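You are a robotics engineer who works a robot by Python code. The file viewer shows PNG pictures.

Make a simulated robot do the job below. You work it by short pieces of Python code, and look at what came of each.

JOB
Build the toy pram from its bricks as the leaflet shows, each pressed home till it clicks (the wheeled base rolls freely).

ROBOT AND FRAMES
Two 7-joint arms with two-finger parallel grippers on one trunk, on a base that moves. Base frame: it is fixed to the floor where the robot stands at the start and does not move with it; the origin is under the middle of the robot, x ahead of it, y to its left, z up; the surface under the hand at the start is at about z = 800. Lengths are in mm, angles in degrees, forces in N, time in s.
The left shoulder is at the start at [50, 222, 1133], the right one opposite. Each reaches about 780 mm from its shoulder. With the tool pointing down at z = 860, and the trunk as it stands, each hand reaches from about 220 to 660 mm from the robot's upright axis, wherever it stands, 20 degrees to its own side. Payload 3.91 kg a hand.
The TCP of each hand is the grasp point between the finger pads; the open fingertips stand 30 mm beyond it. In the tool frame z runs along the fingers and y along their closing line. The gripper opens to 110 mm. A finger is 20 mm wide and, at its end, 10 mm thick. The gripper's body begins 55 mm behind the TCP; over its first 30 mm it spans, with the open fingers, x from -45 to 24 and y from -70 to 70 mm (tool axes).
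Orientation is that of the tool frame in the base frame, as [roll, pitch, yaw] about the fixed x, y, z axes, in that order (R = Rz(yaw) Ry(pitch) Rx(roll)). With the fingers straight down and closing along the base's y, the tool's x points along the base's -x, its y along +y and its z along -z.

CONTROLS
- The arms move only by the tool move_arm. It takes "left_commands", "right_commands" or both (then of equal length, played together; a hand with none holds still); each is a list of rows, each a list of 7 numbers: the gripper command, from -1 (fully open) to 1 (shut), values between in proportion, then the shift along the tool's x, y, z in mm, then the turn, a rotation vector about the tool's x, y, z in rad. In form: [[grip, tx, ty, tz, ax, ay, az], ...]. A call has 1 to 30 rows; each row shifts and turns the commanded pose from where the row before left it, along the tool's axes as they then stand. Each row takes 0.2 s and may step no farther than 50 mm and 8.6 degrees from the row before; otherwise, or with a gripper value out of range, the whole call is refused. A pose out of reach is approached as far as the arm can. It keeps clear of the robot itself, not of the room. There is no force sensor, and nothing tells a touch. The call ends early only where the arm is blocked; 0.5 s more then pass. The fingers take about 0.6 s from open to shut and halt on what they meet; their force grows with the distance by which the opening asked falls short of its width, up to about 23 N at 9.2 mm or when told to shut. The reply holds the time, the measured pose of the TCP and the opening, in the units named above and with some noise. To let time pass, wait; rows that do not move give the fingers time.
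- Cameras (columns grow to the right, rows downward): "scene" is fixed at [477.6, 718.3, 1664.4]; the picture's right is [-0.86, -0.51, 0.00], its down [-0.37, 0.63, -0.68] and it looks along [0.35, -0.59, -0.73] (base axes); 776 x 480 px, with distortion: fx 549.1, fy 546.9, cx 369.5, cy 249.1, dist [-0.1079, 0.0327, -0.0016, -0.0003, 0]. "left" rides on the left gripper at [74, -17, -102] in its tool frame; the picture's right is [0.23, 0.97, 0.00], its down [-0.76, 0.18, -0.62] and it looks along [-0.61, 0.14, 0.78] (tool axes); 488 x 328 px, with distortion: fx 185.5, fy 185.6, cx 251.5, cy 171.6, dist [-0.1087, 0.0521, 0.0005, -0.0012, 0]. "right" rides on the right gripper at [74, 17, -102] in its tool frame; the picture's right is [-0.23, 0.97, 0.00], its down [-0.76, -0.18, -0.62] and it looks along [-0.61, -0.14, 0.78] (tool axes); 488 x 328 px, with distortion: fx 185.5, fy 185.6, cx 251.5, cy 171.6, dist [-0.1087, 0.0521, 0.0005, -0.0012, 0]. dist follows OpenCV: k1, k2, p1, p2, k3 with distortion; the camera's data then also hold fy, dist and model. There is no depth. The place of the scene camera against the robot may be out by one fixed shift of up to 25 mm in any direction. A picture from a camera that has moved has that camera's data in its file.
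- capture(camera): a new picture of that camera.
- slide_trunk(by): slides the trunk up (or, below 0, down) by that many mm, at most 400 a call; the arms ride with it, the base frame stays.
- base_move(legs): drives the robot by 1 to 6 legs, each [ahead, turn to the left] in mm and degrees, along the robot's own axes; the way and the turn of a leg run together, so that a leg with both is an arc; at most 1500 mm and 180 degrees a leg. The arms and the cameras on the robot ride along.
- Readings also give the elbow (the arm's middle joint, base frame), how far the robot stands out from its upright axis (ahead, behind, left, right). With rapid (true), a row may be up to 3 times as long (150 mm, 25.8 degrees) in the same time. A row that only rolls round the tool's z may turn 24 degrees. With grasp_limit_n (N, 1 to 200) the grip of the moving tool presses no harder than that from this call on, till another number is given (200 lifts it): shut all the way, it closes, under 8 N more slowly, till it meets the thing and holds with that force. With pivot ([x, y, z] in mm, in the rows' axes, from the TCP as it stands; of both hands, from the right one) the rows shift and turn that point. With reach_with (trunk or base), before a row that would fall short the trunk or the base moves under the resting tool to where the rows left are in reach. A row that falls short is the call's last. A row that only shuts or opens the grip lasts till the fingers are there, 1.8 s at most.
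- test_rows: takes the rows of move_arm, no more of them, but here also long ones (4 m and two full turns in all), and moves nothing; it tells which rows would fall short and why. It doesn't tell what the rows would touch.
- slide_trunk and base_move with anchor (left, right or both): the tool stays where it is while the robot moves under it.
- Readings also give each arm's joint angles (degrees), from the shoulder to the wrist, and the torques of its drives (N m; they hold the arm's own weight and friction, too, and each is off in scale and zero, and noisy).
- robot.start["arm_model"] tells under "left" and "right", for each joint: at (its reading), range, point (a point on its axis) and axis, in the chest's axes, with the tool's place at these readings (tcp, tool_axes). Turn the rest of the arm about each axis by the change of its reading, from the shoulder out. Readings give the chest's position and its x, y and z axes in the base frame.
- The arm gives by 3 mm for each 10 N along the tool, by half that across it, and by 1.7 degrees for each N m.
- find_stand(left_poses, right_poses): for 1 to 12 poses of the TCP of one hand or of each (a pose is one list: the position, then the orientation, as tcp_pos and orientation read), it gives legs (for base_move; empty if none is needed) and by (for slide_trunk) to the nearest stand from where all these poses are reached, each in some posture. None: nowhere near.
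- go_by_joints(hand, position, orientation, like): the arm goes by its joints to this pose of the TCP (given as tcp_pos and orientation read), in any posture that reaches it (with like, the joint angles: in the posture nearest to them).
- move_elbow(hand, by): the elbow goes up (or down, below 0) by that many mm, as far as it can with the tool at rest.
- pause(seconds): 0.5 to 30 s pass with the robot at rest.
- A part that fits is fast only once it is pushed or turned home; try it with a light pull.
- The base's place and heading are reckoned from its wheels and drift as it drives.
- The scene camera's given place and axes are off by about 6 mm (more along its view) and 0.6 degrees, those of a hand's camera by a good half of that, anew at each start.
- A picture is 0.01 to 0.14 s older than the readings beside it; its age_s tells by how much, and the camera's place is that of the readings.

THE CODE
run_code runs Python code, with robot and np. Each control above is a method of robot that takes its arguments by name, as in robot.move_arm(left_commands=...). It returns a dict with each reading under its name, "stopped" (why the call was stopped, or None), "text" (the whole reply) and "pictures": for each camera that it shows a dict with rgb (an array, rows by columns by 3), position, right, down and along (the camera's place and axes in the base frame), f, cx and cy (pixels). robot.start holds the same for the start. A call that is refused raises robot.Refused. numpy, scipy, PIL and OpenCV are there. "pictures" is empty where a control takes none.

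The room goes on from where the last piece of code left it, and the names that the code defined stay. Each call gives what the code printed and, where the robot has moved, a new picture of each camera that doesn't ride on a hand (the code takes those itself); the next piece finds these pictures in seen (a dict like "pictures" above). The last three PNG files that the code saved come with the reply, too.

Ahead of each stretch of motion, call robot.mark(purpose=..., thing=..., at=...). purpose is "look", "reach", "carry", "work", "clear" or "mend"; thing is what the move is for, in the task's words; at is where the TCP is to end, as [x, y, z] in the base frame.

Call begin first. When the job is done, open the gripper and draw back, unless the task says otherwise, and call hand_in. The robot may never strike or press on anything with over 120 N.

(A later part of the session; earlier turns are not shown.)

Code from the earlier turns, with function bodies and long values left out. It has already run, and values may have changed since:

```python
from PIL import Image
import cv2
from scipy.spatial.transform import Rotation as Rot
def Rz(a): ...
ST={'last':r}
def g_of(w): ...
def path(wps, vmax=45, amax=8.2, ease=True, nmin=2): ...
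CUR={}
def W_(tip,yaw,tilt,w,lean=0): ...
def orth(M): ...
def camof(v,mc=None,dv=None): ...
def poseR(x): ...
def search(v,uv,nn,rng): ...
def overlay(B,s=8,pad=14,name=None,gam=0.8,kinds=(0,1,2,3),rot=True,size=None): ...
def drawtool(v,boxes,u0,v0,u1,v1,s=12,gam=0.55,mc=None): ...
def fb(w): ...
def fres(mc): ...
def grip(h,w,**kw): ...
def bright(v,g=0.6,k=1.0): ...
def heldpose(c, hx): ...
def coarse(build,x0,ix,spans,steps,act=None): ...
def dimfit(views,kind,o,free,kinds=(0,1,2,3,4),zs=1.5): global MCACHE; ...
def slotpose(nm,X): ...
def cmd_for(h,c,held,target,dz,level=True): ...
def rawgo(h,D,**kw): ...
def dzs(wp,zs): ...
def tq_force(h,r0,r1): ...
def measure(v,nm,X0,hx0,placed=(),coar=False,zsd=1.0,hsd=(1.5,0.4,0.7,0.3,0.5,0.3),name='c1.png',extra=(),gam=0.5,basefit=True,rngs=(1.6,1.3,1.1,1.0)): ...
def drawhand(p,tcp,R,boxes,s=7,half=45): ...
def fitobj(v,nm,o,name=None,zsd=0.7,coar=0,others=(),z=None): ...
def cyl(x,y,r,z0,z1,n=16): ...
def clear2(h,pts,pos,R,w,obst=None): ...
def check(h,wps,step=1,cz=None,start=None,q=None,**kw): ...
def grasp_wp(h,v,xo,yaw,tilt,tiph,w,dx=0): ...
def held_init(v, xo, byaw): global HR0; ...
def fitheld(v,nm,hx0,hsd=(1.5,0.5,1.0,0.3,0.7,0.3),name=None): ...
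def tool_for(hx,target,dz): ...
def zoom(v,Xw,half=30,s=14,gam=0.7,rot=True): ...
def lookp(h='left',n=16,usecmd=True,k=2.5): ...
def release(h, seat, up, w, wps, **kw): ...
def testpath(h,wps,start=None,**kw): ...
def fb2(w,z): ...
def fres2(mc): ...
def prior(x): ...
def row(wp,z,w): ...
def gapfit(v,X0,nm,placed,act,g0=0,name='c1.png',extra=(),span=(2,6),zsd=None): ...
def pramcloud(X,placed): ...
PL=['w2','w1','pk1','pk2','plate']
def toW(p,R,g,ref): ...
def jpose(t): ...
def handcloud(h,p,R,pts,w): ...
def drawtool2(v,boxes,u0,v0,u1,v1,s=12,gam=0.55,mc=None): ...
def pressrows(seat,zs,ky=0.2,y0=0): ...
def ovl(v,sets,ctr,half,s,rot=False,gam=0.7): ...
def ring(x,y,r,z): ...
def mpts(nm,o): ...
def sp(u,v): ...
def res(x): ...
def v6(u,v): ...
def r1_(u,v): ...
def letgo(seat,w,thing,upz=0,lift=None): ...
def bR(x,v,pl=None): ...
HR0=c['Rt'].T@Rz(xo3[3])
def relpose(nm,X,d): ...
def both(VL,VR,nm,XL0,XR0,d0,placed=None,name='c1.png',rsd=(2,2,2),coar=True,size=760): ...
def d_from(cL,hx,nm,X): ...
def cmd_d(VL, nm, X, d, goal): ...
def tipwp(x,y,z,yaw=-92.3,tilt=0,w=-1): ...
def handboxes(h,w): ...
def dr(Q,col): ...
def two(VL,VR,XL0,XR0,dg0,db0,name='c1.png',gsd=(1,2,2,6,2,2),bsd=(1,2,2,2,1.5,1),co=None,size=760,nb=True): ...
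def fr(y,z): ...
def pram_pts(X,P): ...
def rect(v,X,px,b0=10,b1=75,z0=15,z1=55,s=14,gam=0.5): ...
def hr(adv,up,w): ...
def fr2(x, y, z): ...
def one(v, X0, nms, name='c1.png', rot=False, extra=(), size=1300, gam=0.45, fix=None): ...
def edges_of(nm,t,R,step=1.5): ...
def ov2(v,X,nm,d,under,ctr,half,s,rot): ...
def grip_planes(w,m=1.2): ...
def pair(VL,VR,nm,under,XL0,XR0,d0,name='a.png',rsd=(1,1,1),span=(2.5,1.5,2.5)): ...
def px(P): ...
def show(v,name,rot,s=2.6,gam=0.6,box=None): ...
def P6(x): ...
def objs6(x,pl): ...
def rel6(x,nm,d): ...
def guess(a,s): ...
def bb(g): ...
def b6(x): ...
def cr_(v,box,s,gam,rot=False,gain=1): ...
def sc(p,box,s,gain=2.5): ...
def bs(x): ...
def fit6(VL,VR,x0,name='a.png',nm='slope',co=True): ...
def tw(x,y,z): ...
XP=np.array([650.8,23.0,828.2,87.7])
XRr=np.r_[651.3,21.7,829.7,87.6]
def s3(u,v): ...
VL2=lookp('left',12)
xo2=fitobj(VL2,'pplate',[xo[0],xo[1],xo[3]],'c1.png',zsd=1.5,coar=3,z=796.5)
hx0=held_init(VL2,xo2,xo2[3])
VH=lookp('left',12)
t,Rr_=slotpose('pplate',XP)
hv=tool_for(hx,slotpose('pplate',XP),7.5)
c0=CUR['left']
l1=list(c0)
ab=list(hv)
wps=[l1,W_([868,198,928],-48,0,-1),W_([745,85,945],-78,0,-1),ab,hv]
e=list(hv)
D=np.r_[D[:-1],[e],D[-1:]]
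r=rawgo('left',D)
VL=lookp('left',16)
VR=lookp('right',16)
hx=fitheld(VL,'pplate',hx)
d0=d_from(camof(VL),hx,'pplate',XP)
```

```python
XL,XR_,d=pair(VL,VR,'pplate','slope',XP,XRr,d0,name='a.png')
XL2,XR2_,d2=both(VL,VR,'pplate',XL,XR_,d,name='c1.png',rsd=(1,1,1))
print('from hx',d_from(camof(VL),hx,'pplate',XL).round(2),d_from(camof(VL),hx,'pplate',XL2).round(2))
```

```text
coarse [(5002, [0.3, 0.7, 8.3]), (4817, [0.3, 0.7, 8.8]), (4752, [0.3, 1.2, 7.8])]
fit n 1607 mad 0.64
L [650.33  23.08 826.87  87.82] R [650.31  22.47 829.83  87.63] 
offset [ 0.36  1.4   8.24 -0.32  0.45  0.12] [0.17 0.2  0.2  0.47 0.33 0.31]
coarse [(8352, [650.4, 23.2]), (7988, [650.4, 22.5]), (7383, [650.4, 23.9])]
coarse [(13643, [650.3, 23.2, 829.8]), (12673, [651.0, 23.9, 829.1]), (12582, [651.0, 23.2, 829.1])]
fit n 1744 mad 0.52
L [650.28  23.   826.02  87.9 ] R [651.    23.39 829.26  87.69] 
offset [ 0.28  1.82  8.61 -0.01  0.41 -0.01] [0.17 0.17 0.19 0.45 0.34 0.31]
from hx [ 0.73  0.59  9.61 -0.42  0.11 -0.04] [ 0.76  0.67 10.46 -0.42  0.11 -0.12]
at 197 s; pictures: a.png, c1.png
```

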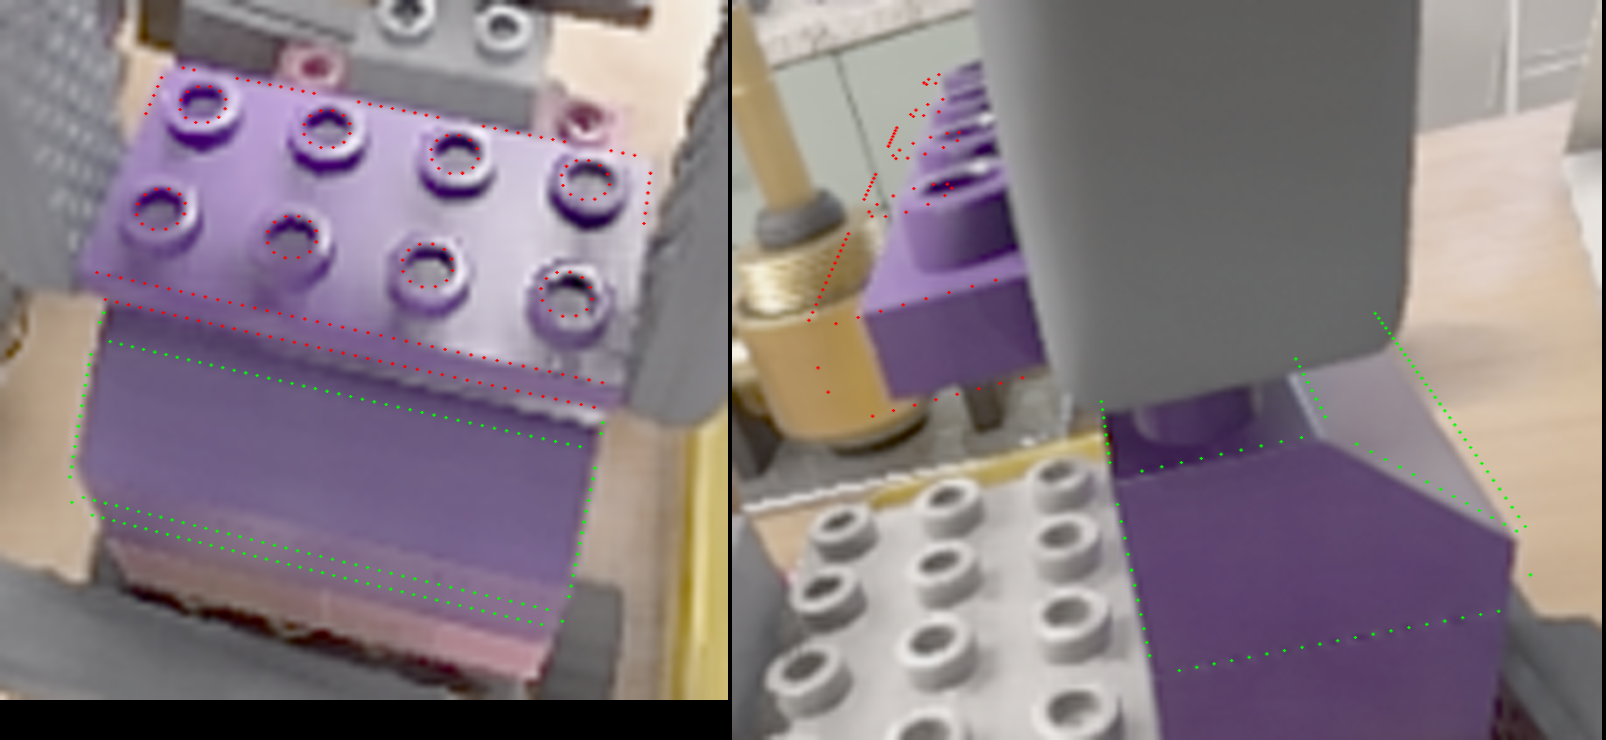

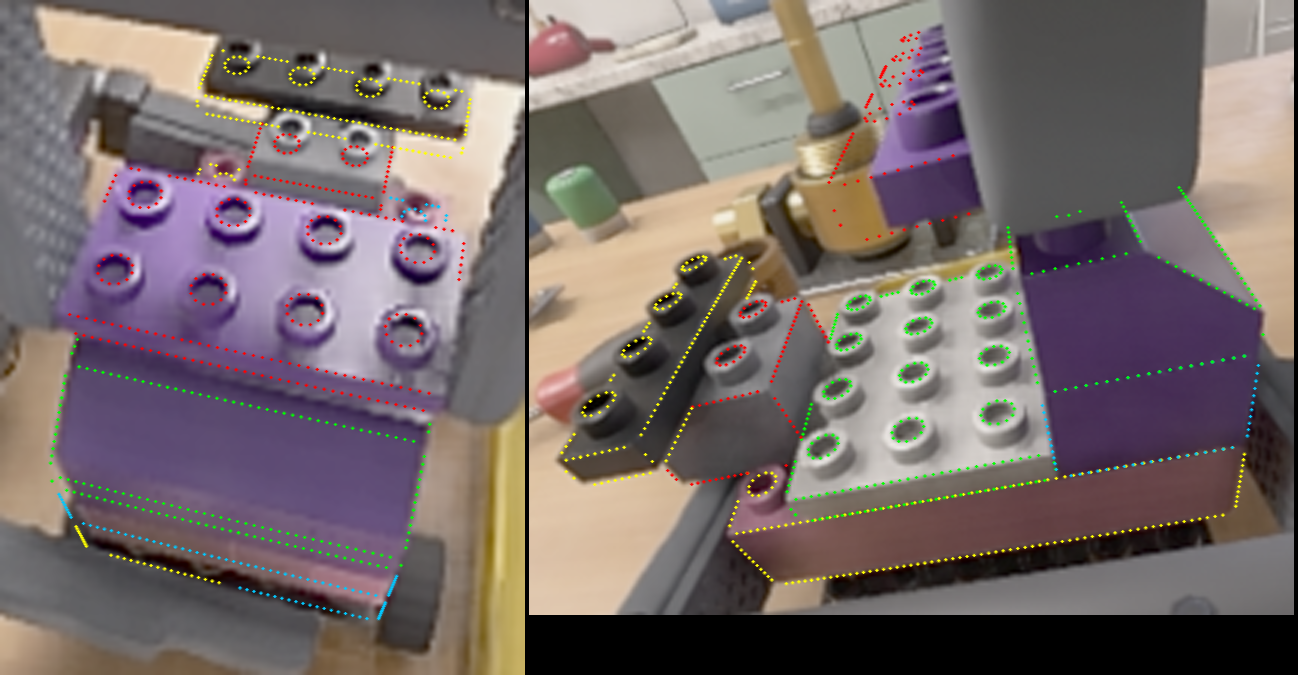

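```python
XL0=np.array([650.4,26.0,828.5,87.7]);XR0=np.array([651.0,23.4,829.3,87.7])
d1=d_from(camof(VL),hx,'pplate',XL0);print(d1.round(2))
XL,XR_,d=both(VL,VR,'pplate',XL0,XR0,d1,name='c1.png',rsd=(1,1,1))
XL2,XR2_,d2=pair(VL,VR,'pplate','slope',XL,XR_,d,name='a.png',span=(1.5,2.5,1.5))
print('from hx',d_from(camof(VL),hx,'pplate',XL).round(2),d_from(camof(VL),hx,'pplate',XL2).round(2))
```

```text
[ 0.69 -2.33  7.98 -0.42  0.11  0.08]
coarse [(13084, [650.5, 26.1]), (11668, [650.5, 25.4]), (11524, [651.2, 26.1])]
coarse [(13987, [651.0, 23.4, 829.3]), (13762, [650.3, 23.4, 830.0]), (12425, [650.3, 22.7, 830.0])]
fit n 1810 mad 0.39
L [650.69  25.61 828.79  87.72] R [651.02  23.35 829.23  87.67] 
offset [ 0.51 -2.53  8.41 -1.25  0.83  0.32] [0.16 0.15 0.19 0.42 0.33 0.29]
coarse [(5093, [0.5, -2.5, 8.9]), (5053, [0.5, -2.5, 8.4]), (5032, [0.5, -3.0, 9.4])]
fit n 1813 mad 0.39
L [650.7   25.59 828.85  87.71] R [651.02  23.35 829.22  87.66] 
offset [ 0.48 -2.58  8.41 -1.57  1.03  0.41] [0.17 0.15 0.19 0.42 0.31 0.29]
from hx [ 0.4  -1.95  7.69 -0.42  0.11  0.06] [ 0.39 -1.92  7.64 -0.42  0.11  0.07]
at 197 s; pictures: c1.png, a.png
```

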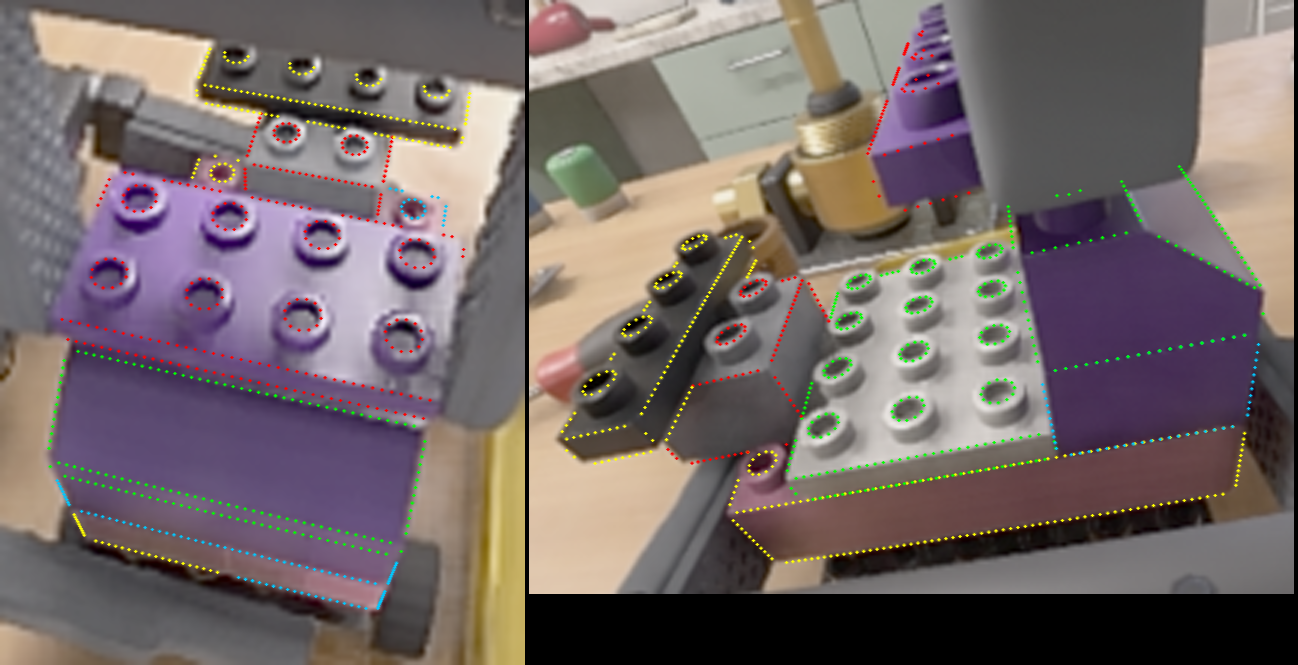

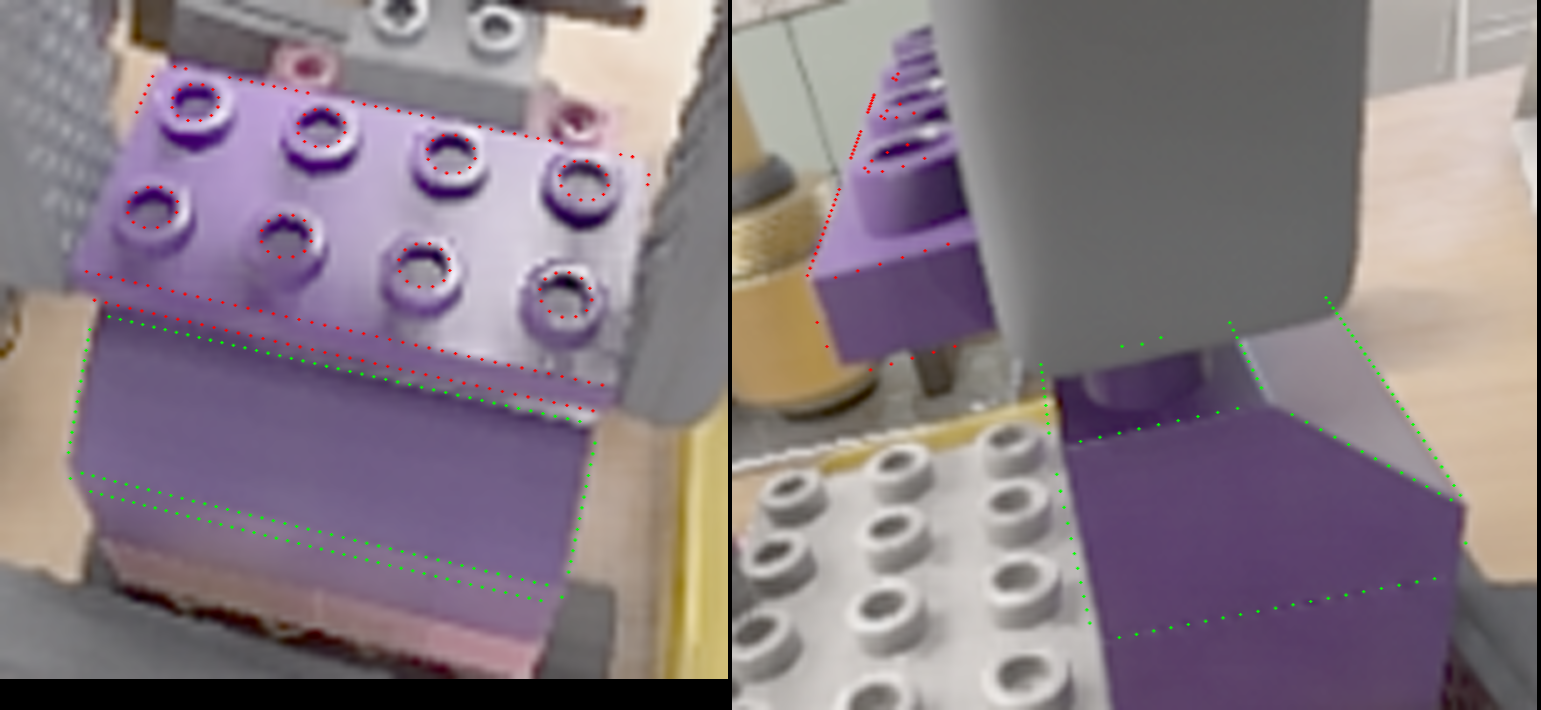

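```python
XL,XRr=XL2,XR2_
dd=np.array([0.45,-2.45,8.2,-0.55,0.2,0.15])
w=cmd_d(VL,'pplate',XL,dd,(0,0,5.0));print(np.round(CUR['left'],2),np.round(w,2))
r=rawgo('left',[w,w]);rfree=r
VL=lookp('left',16);VR=lookp('right',16)
print(VL['raw'][0].round(1))
d0=d_from(camof(VL),hx,'pplate',XL);print(d0.round(2))
XL,XRr,d=pair(VL,VR,'pplate','slope',XL,XRr,np.array([0,0,5,-.2,0,0]),name='a.png',span=(1.5,2.5,1.5),rsd=(.5,.5,.5))
print('from hx',d_from(camof(VL),hx,'pplate',XL).round(2))
```

```text
brick minus slot [ 0.45 -2.45  8.2 ] rot needed [ 0.55 -0.2  -0.15]
[649.39   0.89 947.46 -92.28   0.     0.     1.  ] [648.8    3.03 944.19 -92.43   0.56   0.18   1.  ]
cmd [648.8   3.  944.2 -92.4   0.6   0.2] meas [649.5, 0.8, 943.0] [-179.9, 0.8, -92.5] w 63.0 tq [7.61, 2.56, 4.91, 2.23, -0.08, -0.02, 0.03]
[[649.9  -0.2 945.9]
 [649.5   0.8 943. ]
 [648.8   3.  944.2]]
[-0.67 -0.13  3.92  0.22 -0.04 -0.26]
coarse [(5404, [-0.5, -1.0, 5.5]), (5286, [-0.5, -1.5, 6.0]), (5275, [0.0, -1.0, 5.5])]
fit n 1790 mad 0.37
L [649.81  25.14 828.48  87.88] R [650.93  23.33 829.27  87.66] 
offset [ 0.31 -0.3   5.07 -0.51  0.4  -0.28] [0.16 0.16 0.21 0.33 0.34 0.26]
from hx [ 0.17  0.31  4.28  0.22 -0.04 -0.43]
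at 198 s; pictures: scene, a.png
```

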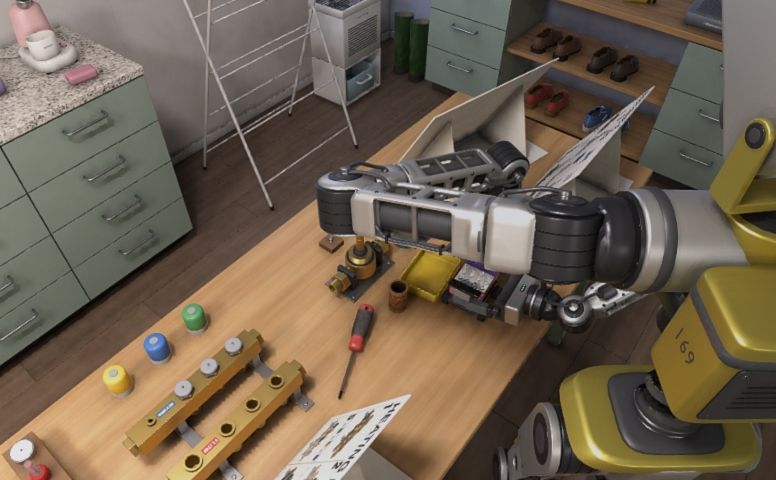

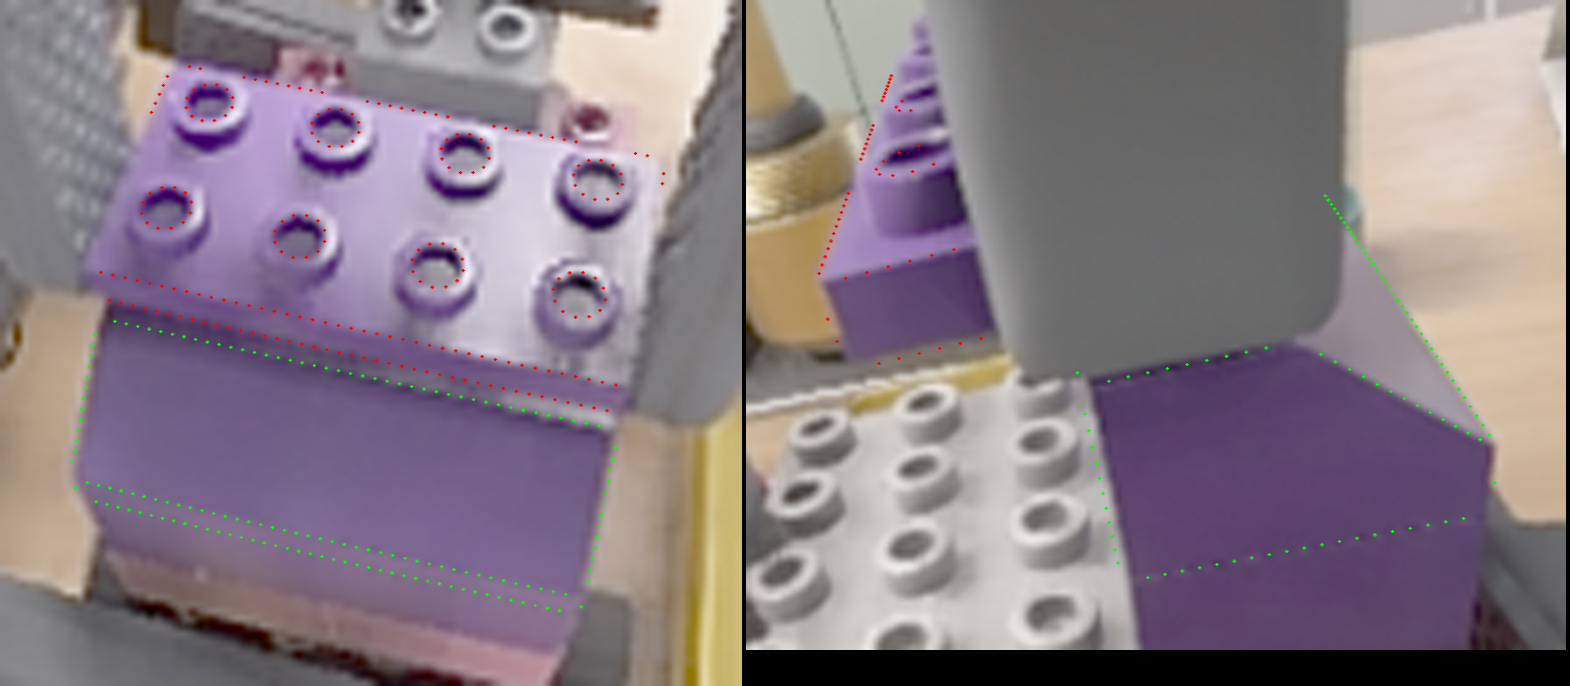

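```python
seat=list(CUR['left']);seat[0]-=0.25;seat[1]+=0.3;seat[2]-=5.0;seat[3]+=0.25
robot.mark(purpose='work',thing='purple 2x4 plate',at=[float(x) for x in seat[:3]])
r=rawgo('left',pressrows(seat,[2.5,0,-3,-6.5],ky=0.17))
print('F',tq_force('left',rfree,r).round(1))
VL=lookp('left',16,False);VR=lookp('right',16)
print(VL['raw'][0].round(1))
XL3,XR3,d=pair(VL,VR,'pplate','slope',XL,XRr,np.array([0,0,1.5,0,0,0]),name='a.png',span=(1.5,1.5,2.5),rsd=(2,2,1))
show(VR,'b.png',False,5,box=(130,0,400,220))
```

```text
cmd [648.6   4.4 932.7 -92.2   0.6   0.2] meas [649.1, 0.0, 939.4] [-179.4, 0.3, -92.2] w 63.0 tq [3.49, 3.07, 1.04, 0.98, 0.04, -0.08, 0.02]
F [  0.2   1.5 -14.1]
[[650.6  -0.2 939.7]
 [649.1   0.  939.4]]
coarse [(5186, [1.0, -1.5, 0.0]), (4958, [0.5, -1.5, 0.0]), (4872, [1.0, -1.0, 0.0])]
fit n 1677 mad 0.37
L [650.91  23.37 828.81  87.75] R [650.83  22.67 829.49  87.57] 
offset [ 0.   -0.63  0.44 -1.73 -0.3  -0.12] [0.16 0.15 0.21 0.45 0.4  0.31]
at 199 s; pictures: scene, a.png, b.png
```

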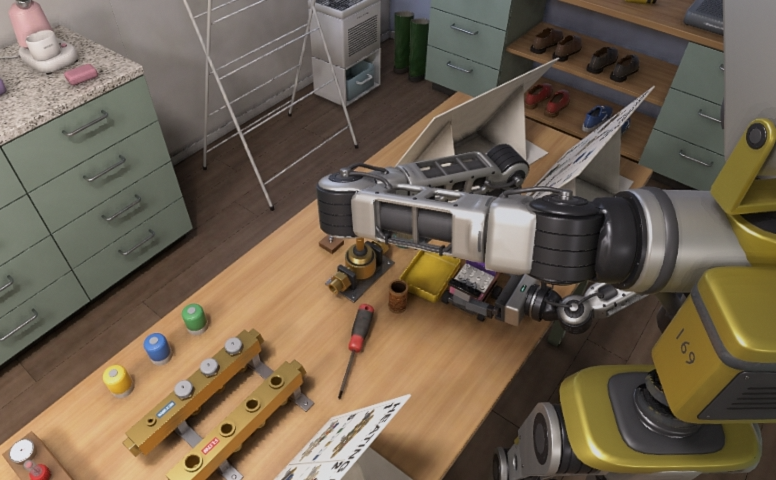

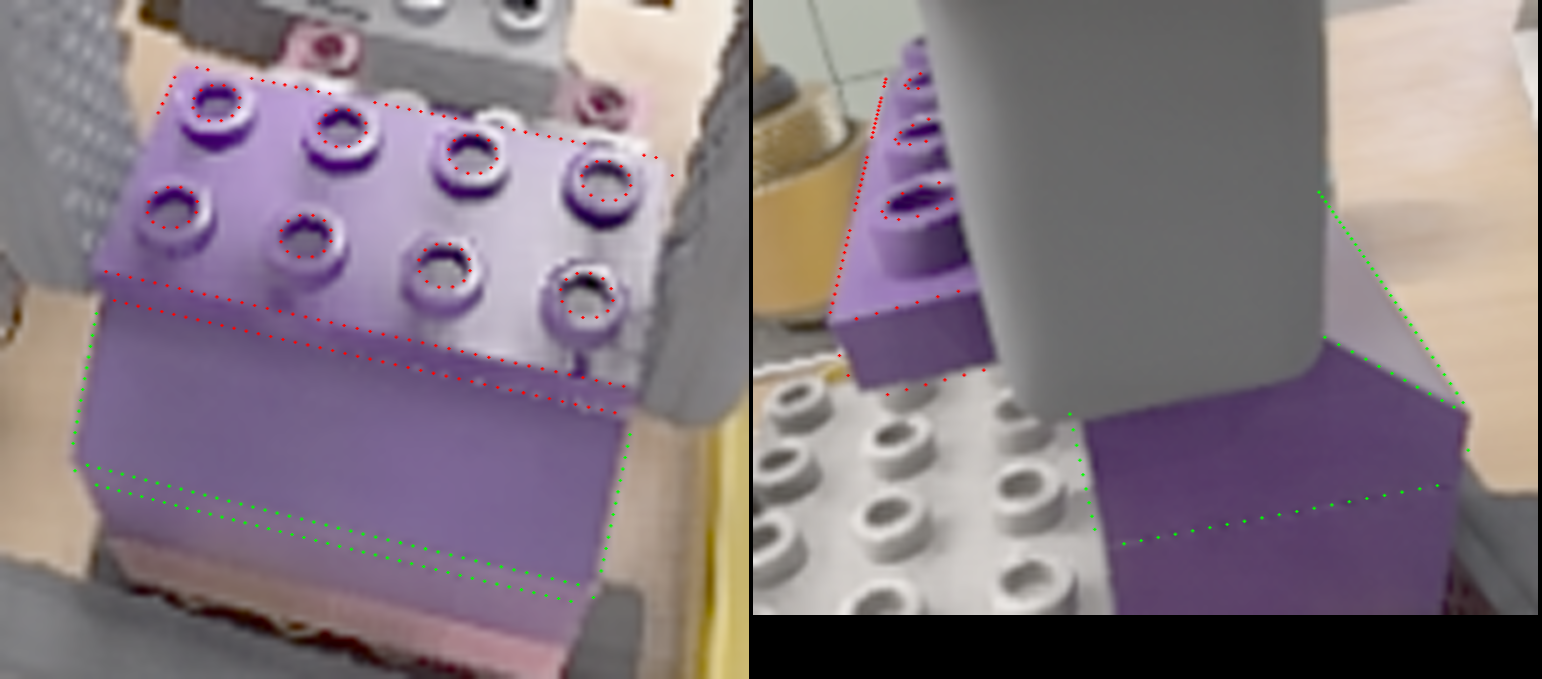

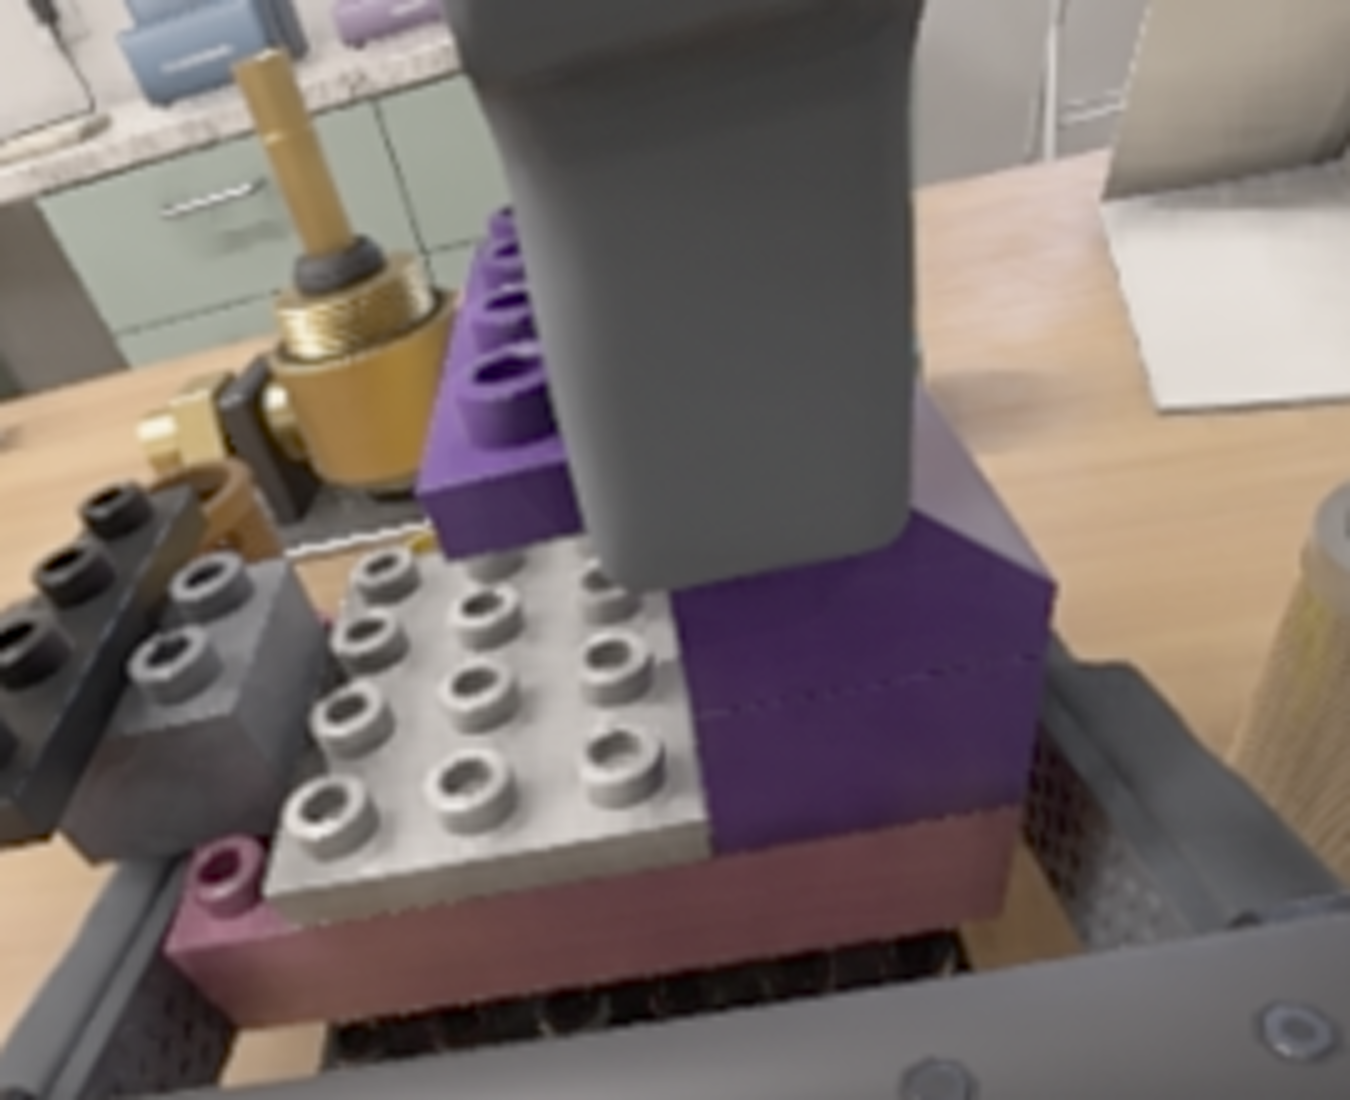

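```python
VRp=VR
r=rawgo('left',pressrows(seat,[-8.5],ky=0.2))
print('F',tq_force('left',rfree,r).round(1))
VL=lookp('left',16,False);VR=lookp('right',16)
print(VL['raw'][0].round(1))
XL3,XR3,d=pair(VL,VR,'pplate','slope',XL3,XR3,np.array([0,0,0.4,0,0,0]),name='a.png',span=(.5,.5,1),rsd=(2,2,1))
df=np.clip(128+(VR['rgbf']-VRp['rgbf'])*4,0,255).astype(np.uint8)
Image.fromarray(cv2.resize(df[0:220,130:400],None,fx=4,fy=4,interpolation=cv2.INTER_CUBIC)).save('b.png')
```

```text
cmd [648.6   5.  930.7 -92.2   0.6   0.2] meas [649.0, 0.4, 939.4] [-179.4, 0.3, -92.2] w 63.0 tq [1.74, 2.77, 0.03, 0.35, 0.21, -0.3, -0.08]
F [ -0.3   0.8 -20.4]
[[650.6   0.2 939.6]
 [649.    0.4 939.4]]
coarse [(4696, [-0.5, 0.0, 0.4]), (4657, [-0.5, -0.5, 0.4]), (4656, [0.0, 0.0, 0.4])]
fit n 1676 mad 0.4
L [650.85  23.74 828.91  87.71] R [650.74  22.92 829.59  87.48] 
offset [ 0.01 -0.61  0.35 -1.67 -0.4  -0.14] [0.16 0.15 0.2  0.44 0.38 0.3 ]
at 200 s; pictures: scene, a.png, b.png
```

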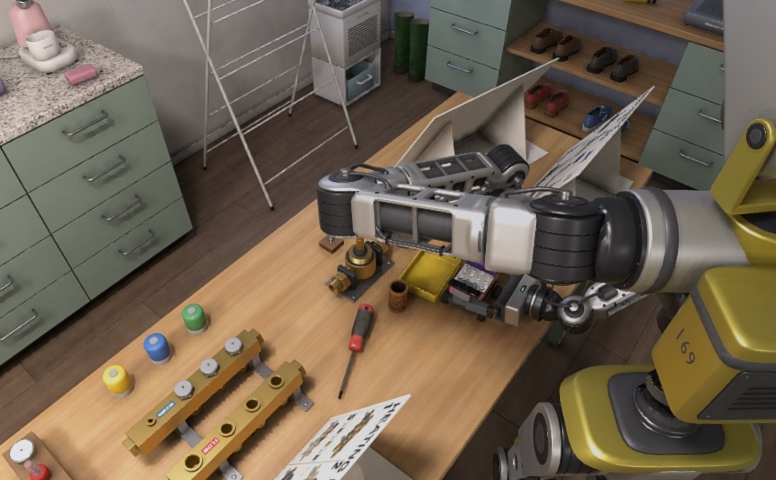

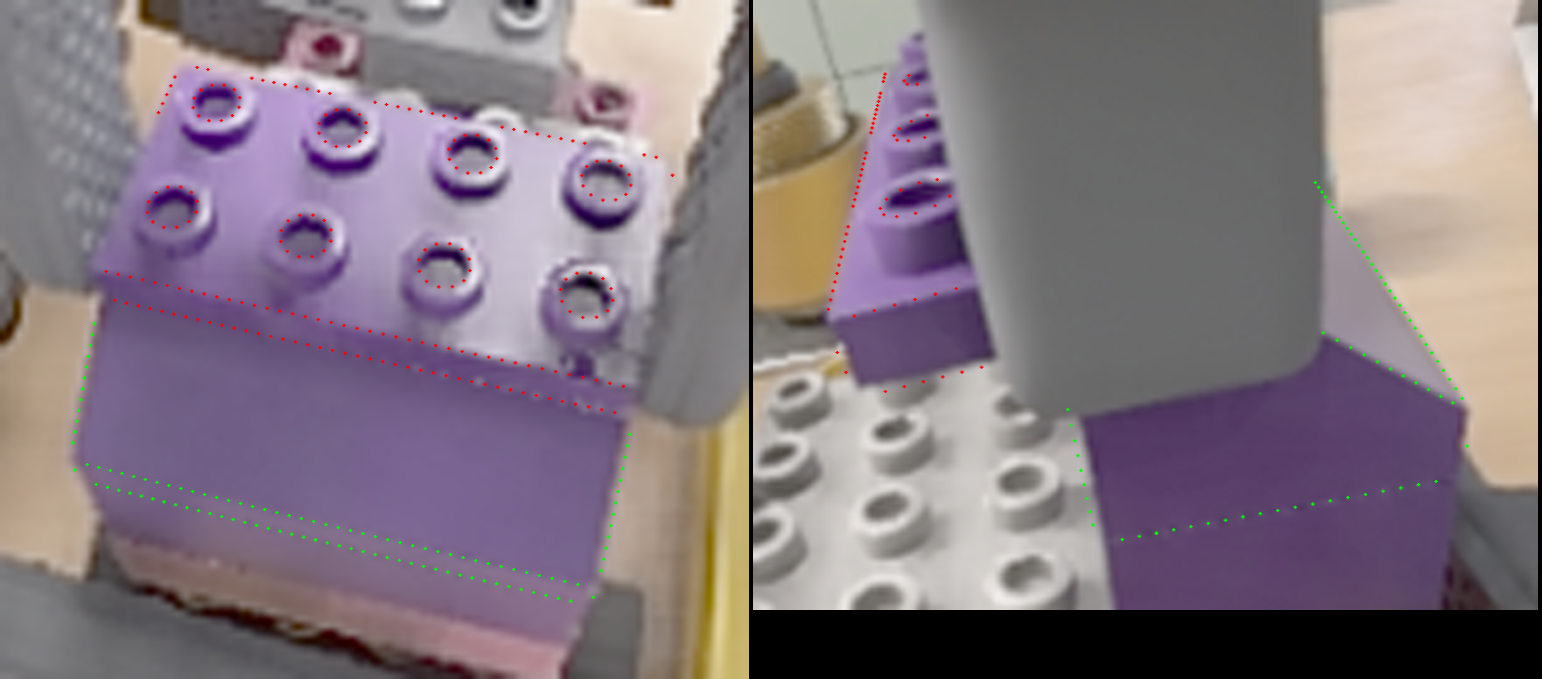

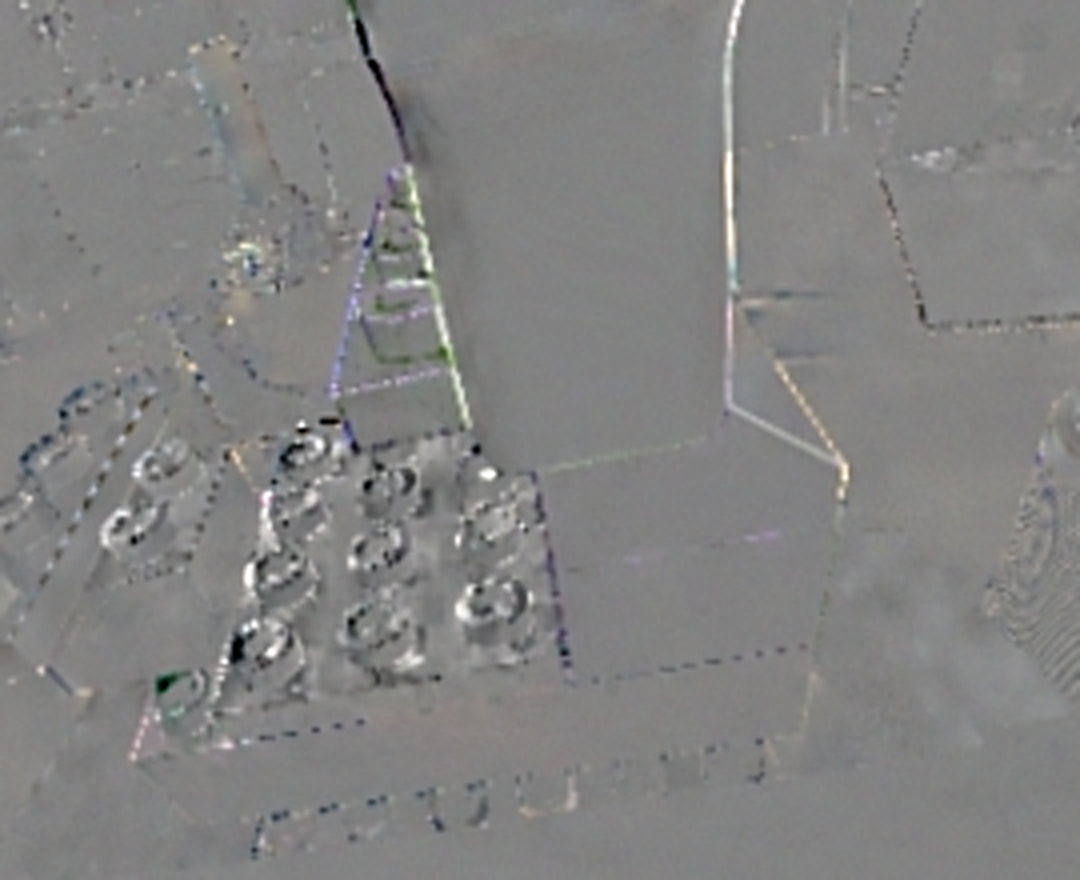

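```python
r=letgo(seat,80,'purple 2x4 plate',upz=-1.0)
a=list(CUR['left']);a[2]+=12;b=list(a);b[2]+=22;b[6]=g_of(95)
robot.mark(purpose='clear',thing='purple 2x4 plate',at=[float(x) for x in b[:3]])
r=rawgo('left',[a,b])
VL=lookp('left',16);VR=lookp('right',24)
XL4,XR4_,d=pair(VL,VR,'pplate','slope',XL,XR3,np.array([0,0,0.4,0,0,0]),name='a.png',span=(1,1,1.5),rsd=(2,2,1))
show(VR,'b.png',False,5,box=(90,0,400,220));show(VL,'c.png',True,6,box=(160,50,360,220))
```

```text
cmd [648.6   3.3 938.2 -92.2   0.6   0.2] meas [648.5, 2.8, 938.6] [-179.7, 0.7, -92.0] w 80.0 tq [8.41, 3.43, 5.15, 2.07, 0.0, 0.0, -0.01]
cmd [648.6   3.3 972.2 -92.2   0.6   0.2] meas [647.5, 3.1, 972.2] [-179.7, 0.7, -92.0] w 95.0 tq [7.22, 1.95, 5.01, 1.44, -0.04, -0.02, -0.04]
coarse [(8856, [1.0, 0.5, -0.6]), (8829, [0.5, 0.5, -0.6]), (8478, [0.5, 0.0, -0.6])]
fit n 2164 mad 0.41
L [650.78  25.41 828.24  87.79] R [650.7   23.72 829.35  87.55] 
offset [-0.16  0.24 -0.25  0.49  0.03  0.  ] [0.12 0.06 0.07 0.26 0.13 0.14]
at 202 s; pictures: scene, a.png, b.png, c.png
```

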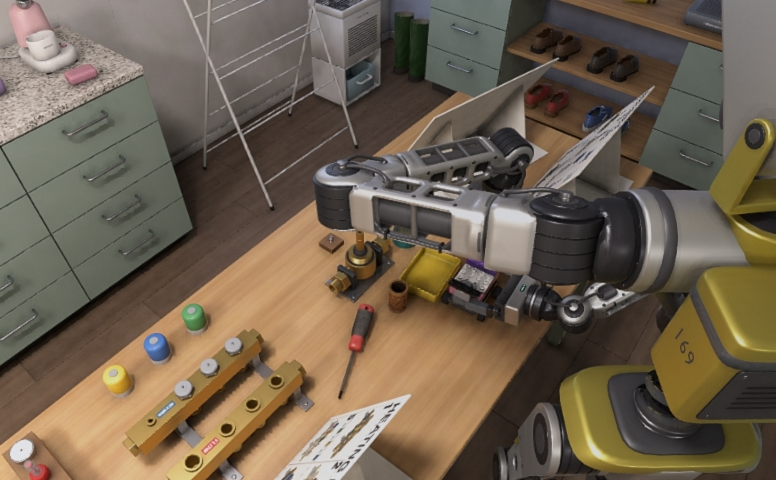

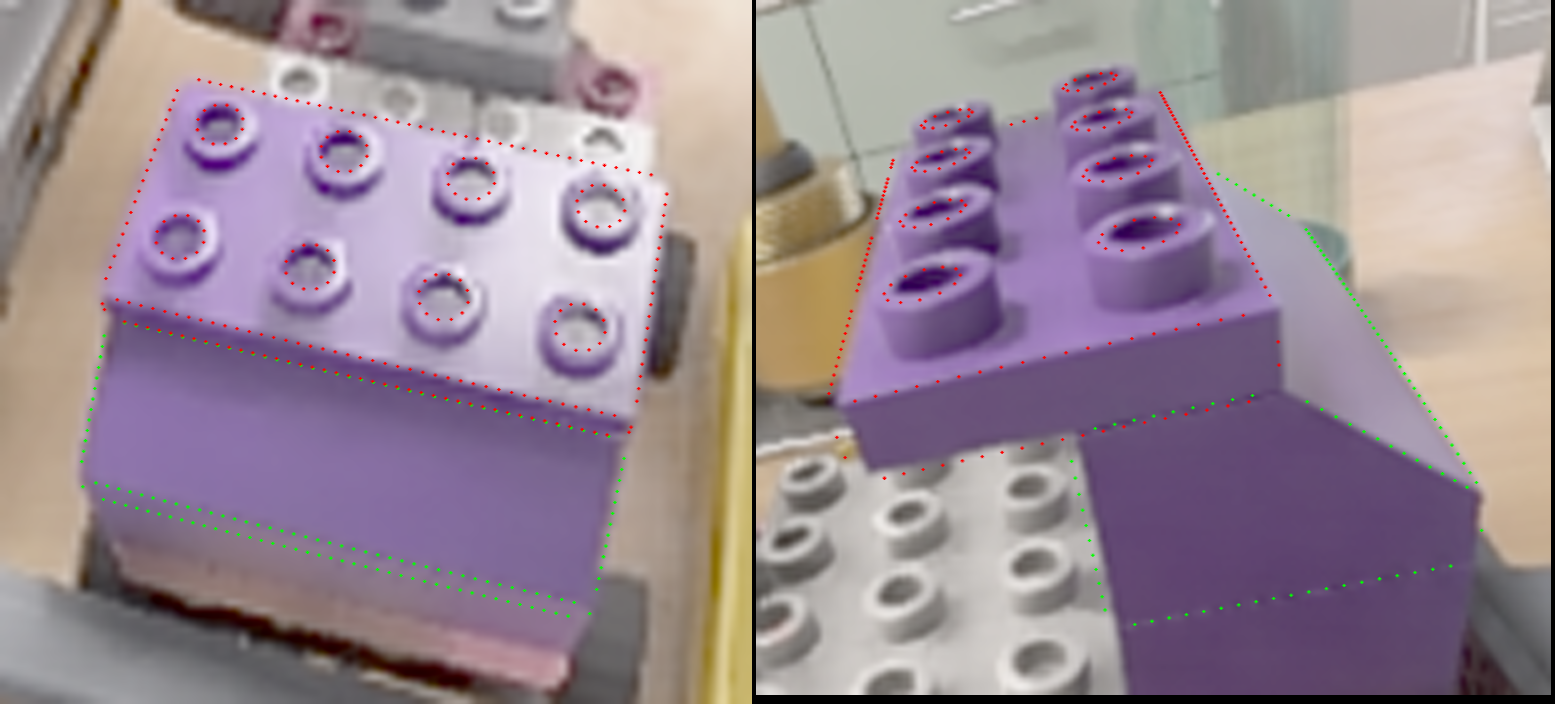

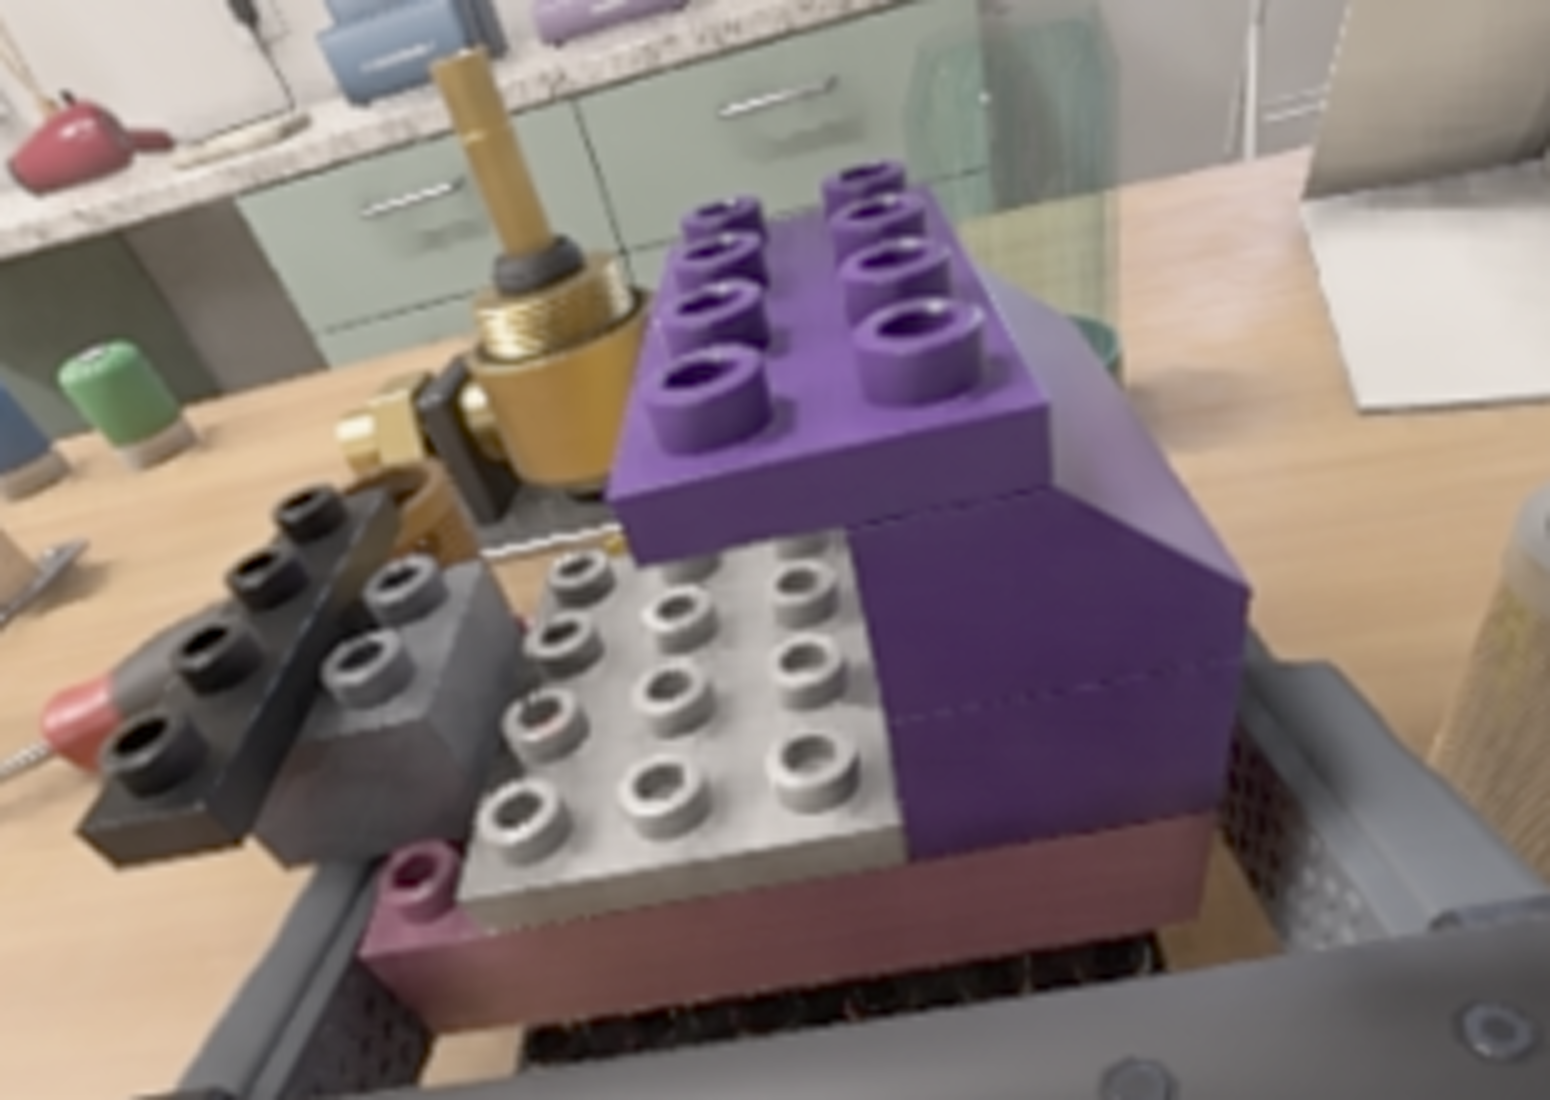

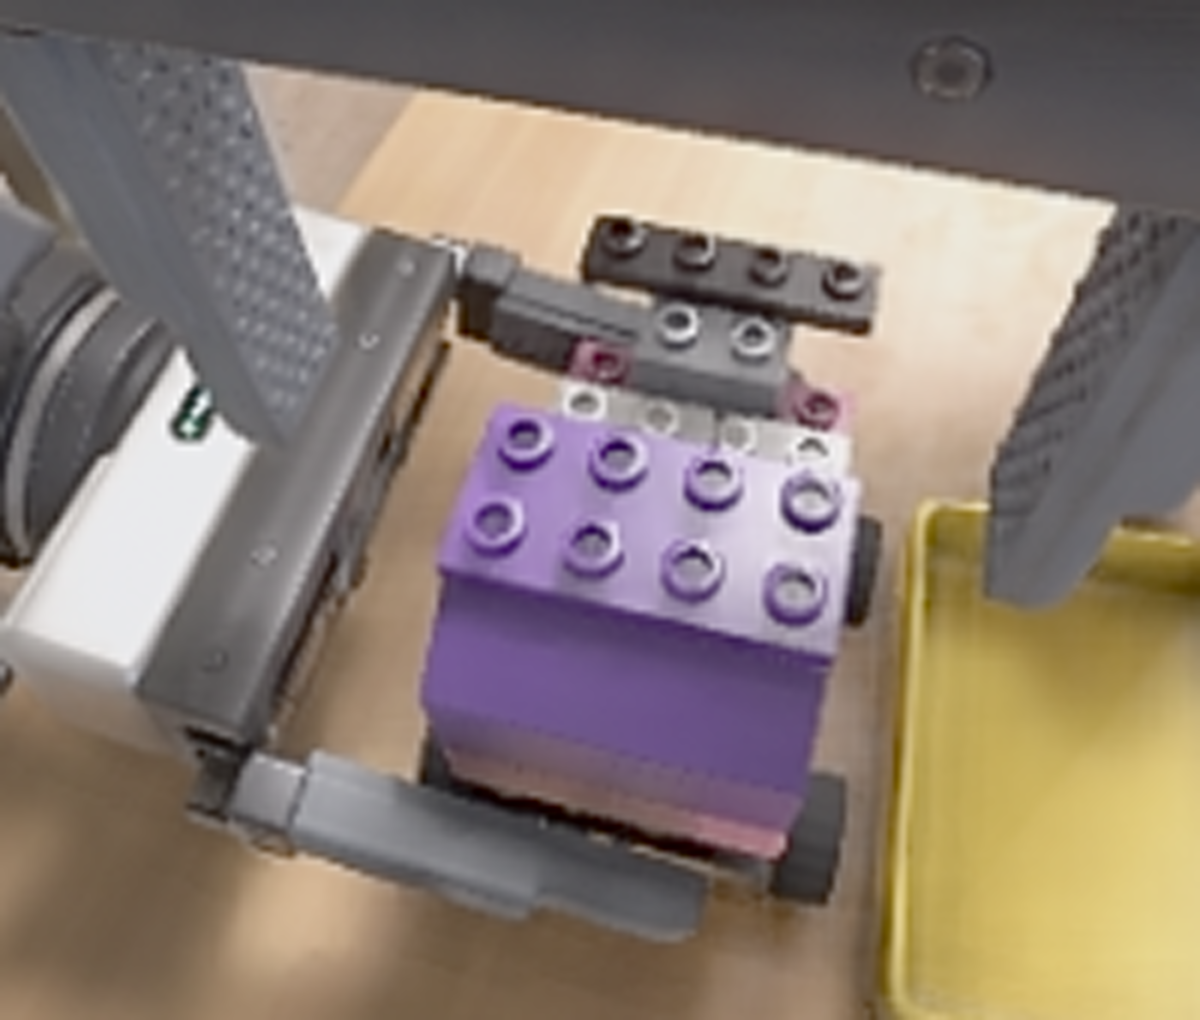

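```python
PL=PL+['pplate'] if 'pplate' not in PL else PL
XP,XRr=XL4,XR4_
x6=fit6(VL,VR,np.r_[XP[:3],XRr[:3],87.65,0,0,np.zeros(6)],name=None,nm=None,co=False)
for nms in (['grey','black'],['plate'],['purple','slope','pplate']):
    x=one(VR,XRr,nms,name='c1.png' if nms[0]=='grey' else None)
print(np.round(CUR['right'],1),np.round(hr(-40,1,110),1))
print(ST['last']['right_joint angles'],ST['last']['left_joint angles'],ST['last']['robot x, y, heading'],ST['last']['chest position'])
```

```text
fit n 2172 mad 0.46
L [650.99  25.91 827.89] R [651.03  23.8  829.25] yaw,roll,pitch [87.73 -0.23 -0.24] 
 None [0. 0. 0. 0. 0. 0.] [1. 1. 3. 4. 4. 1.]
coarse [(15809, [650.7, 23.7, 829.3]), (14112, [650.0, 23.7, 830.0]), (14044, [651.4, 23.7, 829.3])]
fit n 1167 mad 0.58
pram [650.95  23.53 829.01  87.51]
grey [ 0.01  0.08  0.24 -0.83 -0.52 -0.06] [0.28 0.35 0.31 0.86 0.45 0.37]
black [-0.04  0.06  0.51  1.39 -0.25 -0.13] [0.27 0.32 0.18 0.59 0.26 0.35]
coarse [(15809, [650.7, 23.7, 829.3]), (14112, [650.0, 23.7, 830.0]), (14044, [651.4, 23.7, 829.3])]
fit n 1156 mad 0.57
pram [650.9   23.64 829.16  87.52]
plate [ 0.04  0.08  0.17 -0.06 -0.62 -0.16] [0.25 0.16 0.21 0.33 0.27 0.26]
coarse [(15809, [650.7, 23.7, 829.3]), (14112, [650.0, 23.7, 830.0]), (14044, [651.4, 23.7, 829.3])]
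fit n 1154 mad 0.46
pram [651.06  24.   828.98  87.46]
purple [ 0.04 -0.19 -0.32  0.85  0.34  0.08] [0.25 0.34 0.6  1.15 0.81 0.47]
slope [ 0.1  -0.7  -0.15  0.68 -0.2   0.21] [0.28 0.18 0.23 0.47 0.27 0.25]
pplate [ 0.29 -0.34 -0.46  0.44  0.32 -0.  ] [0.23 0.1  0.11 0.3  0.15 0.16]
[638.5  22.  856.3  -2.2 -80.    0.   -0.9] [571.6  24.6 868.2  -2.2 -80.    0.   -1. ]
[47.9, -6.9, -121.5, 79.3, -49.9, -50.2, -65.0] [66.4, 65.1, -80.3, 131.7, -105.0, 88.5, 34.0] [291.7, 161.5, -59.9] [290.2, 159.6, 1233.4]
at 202 s; pictures: c1.png
```

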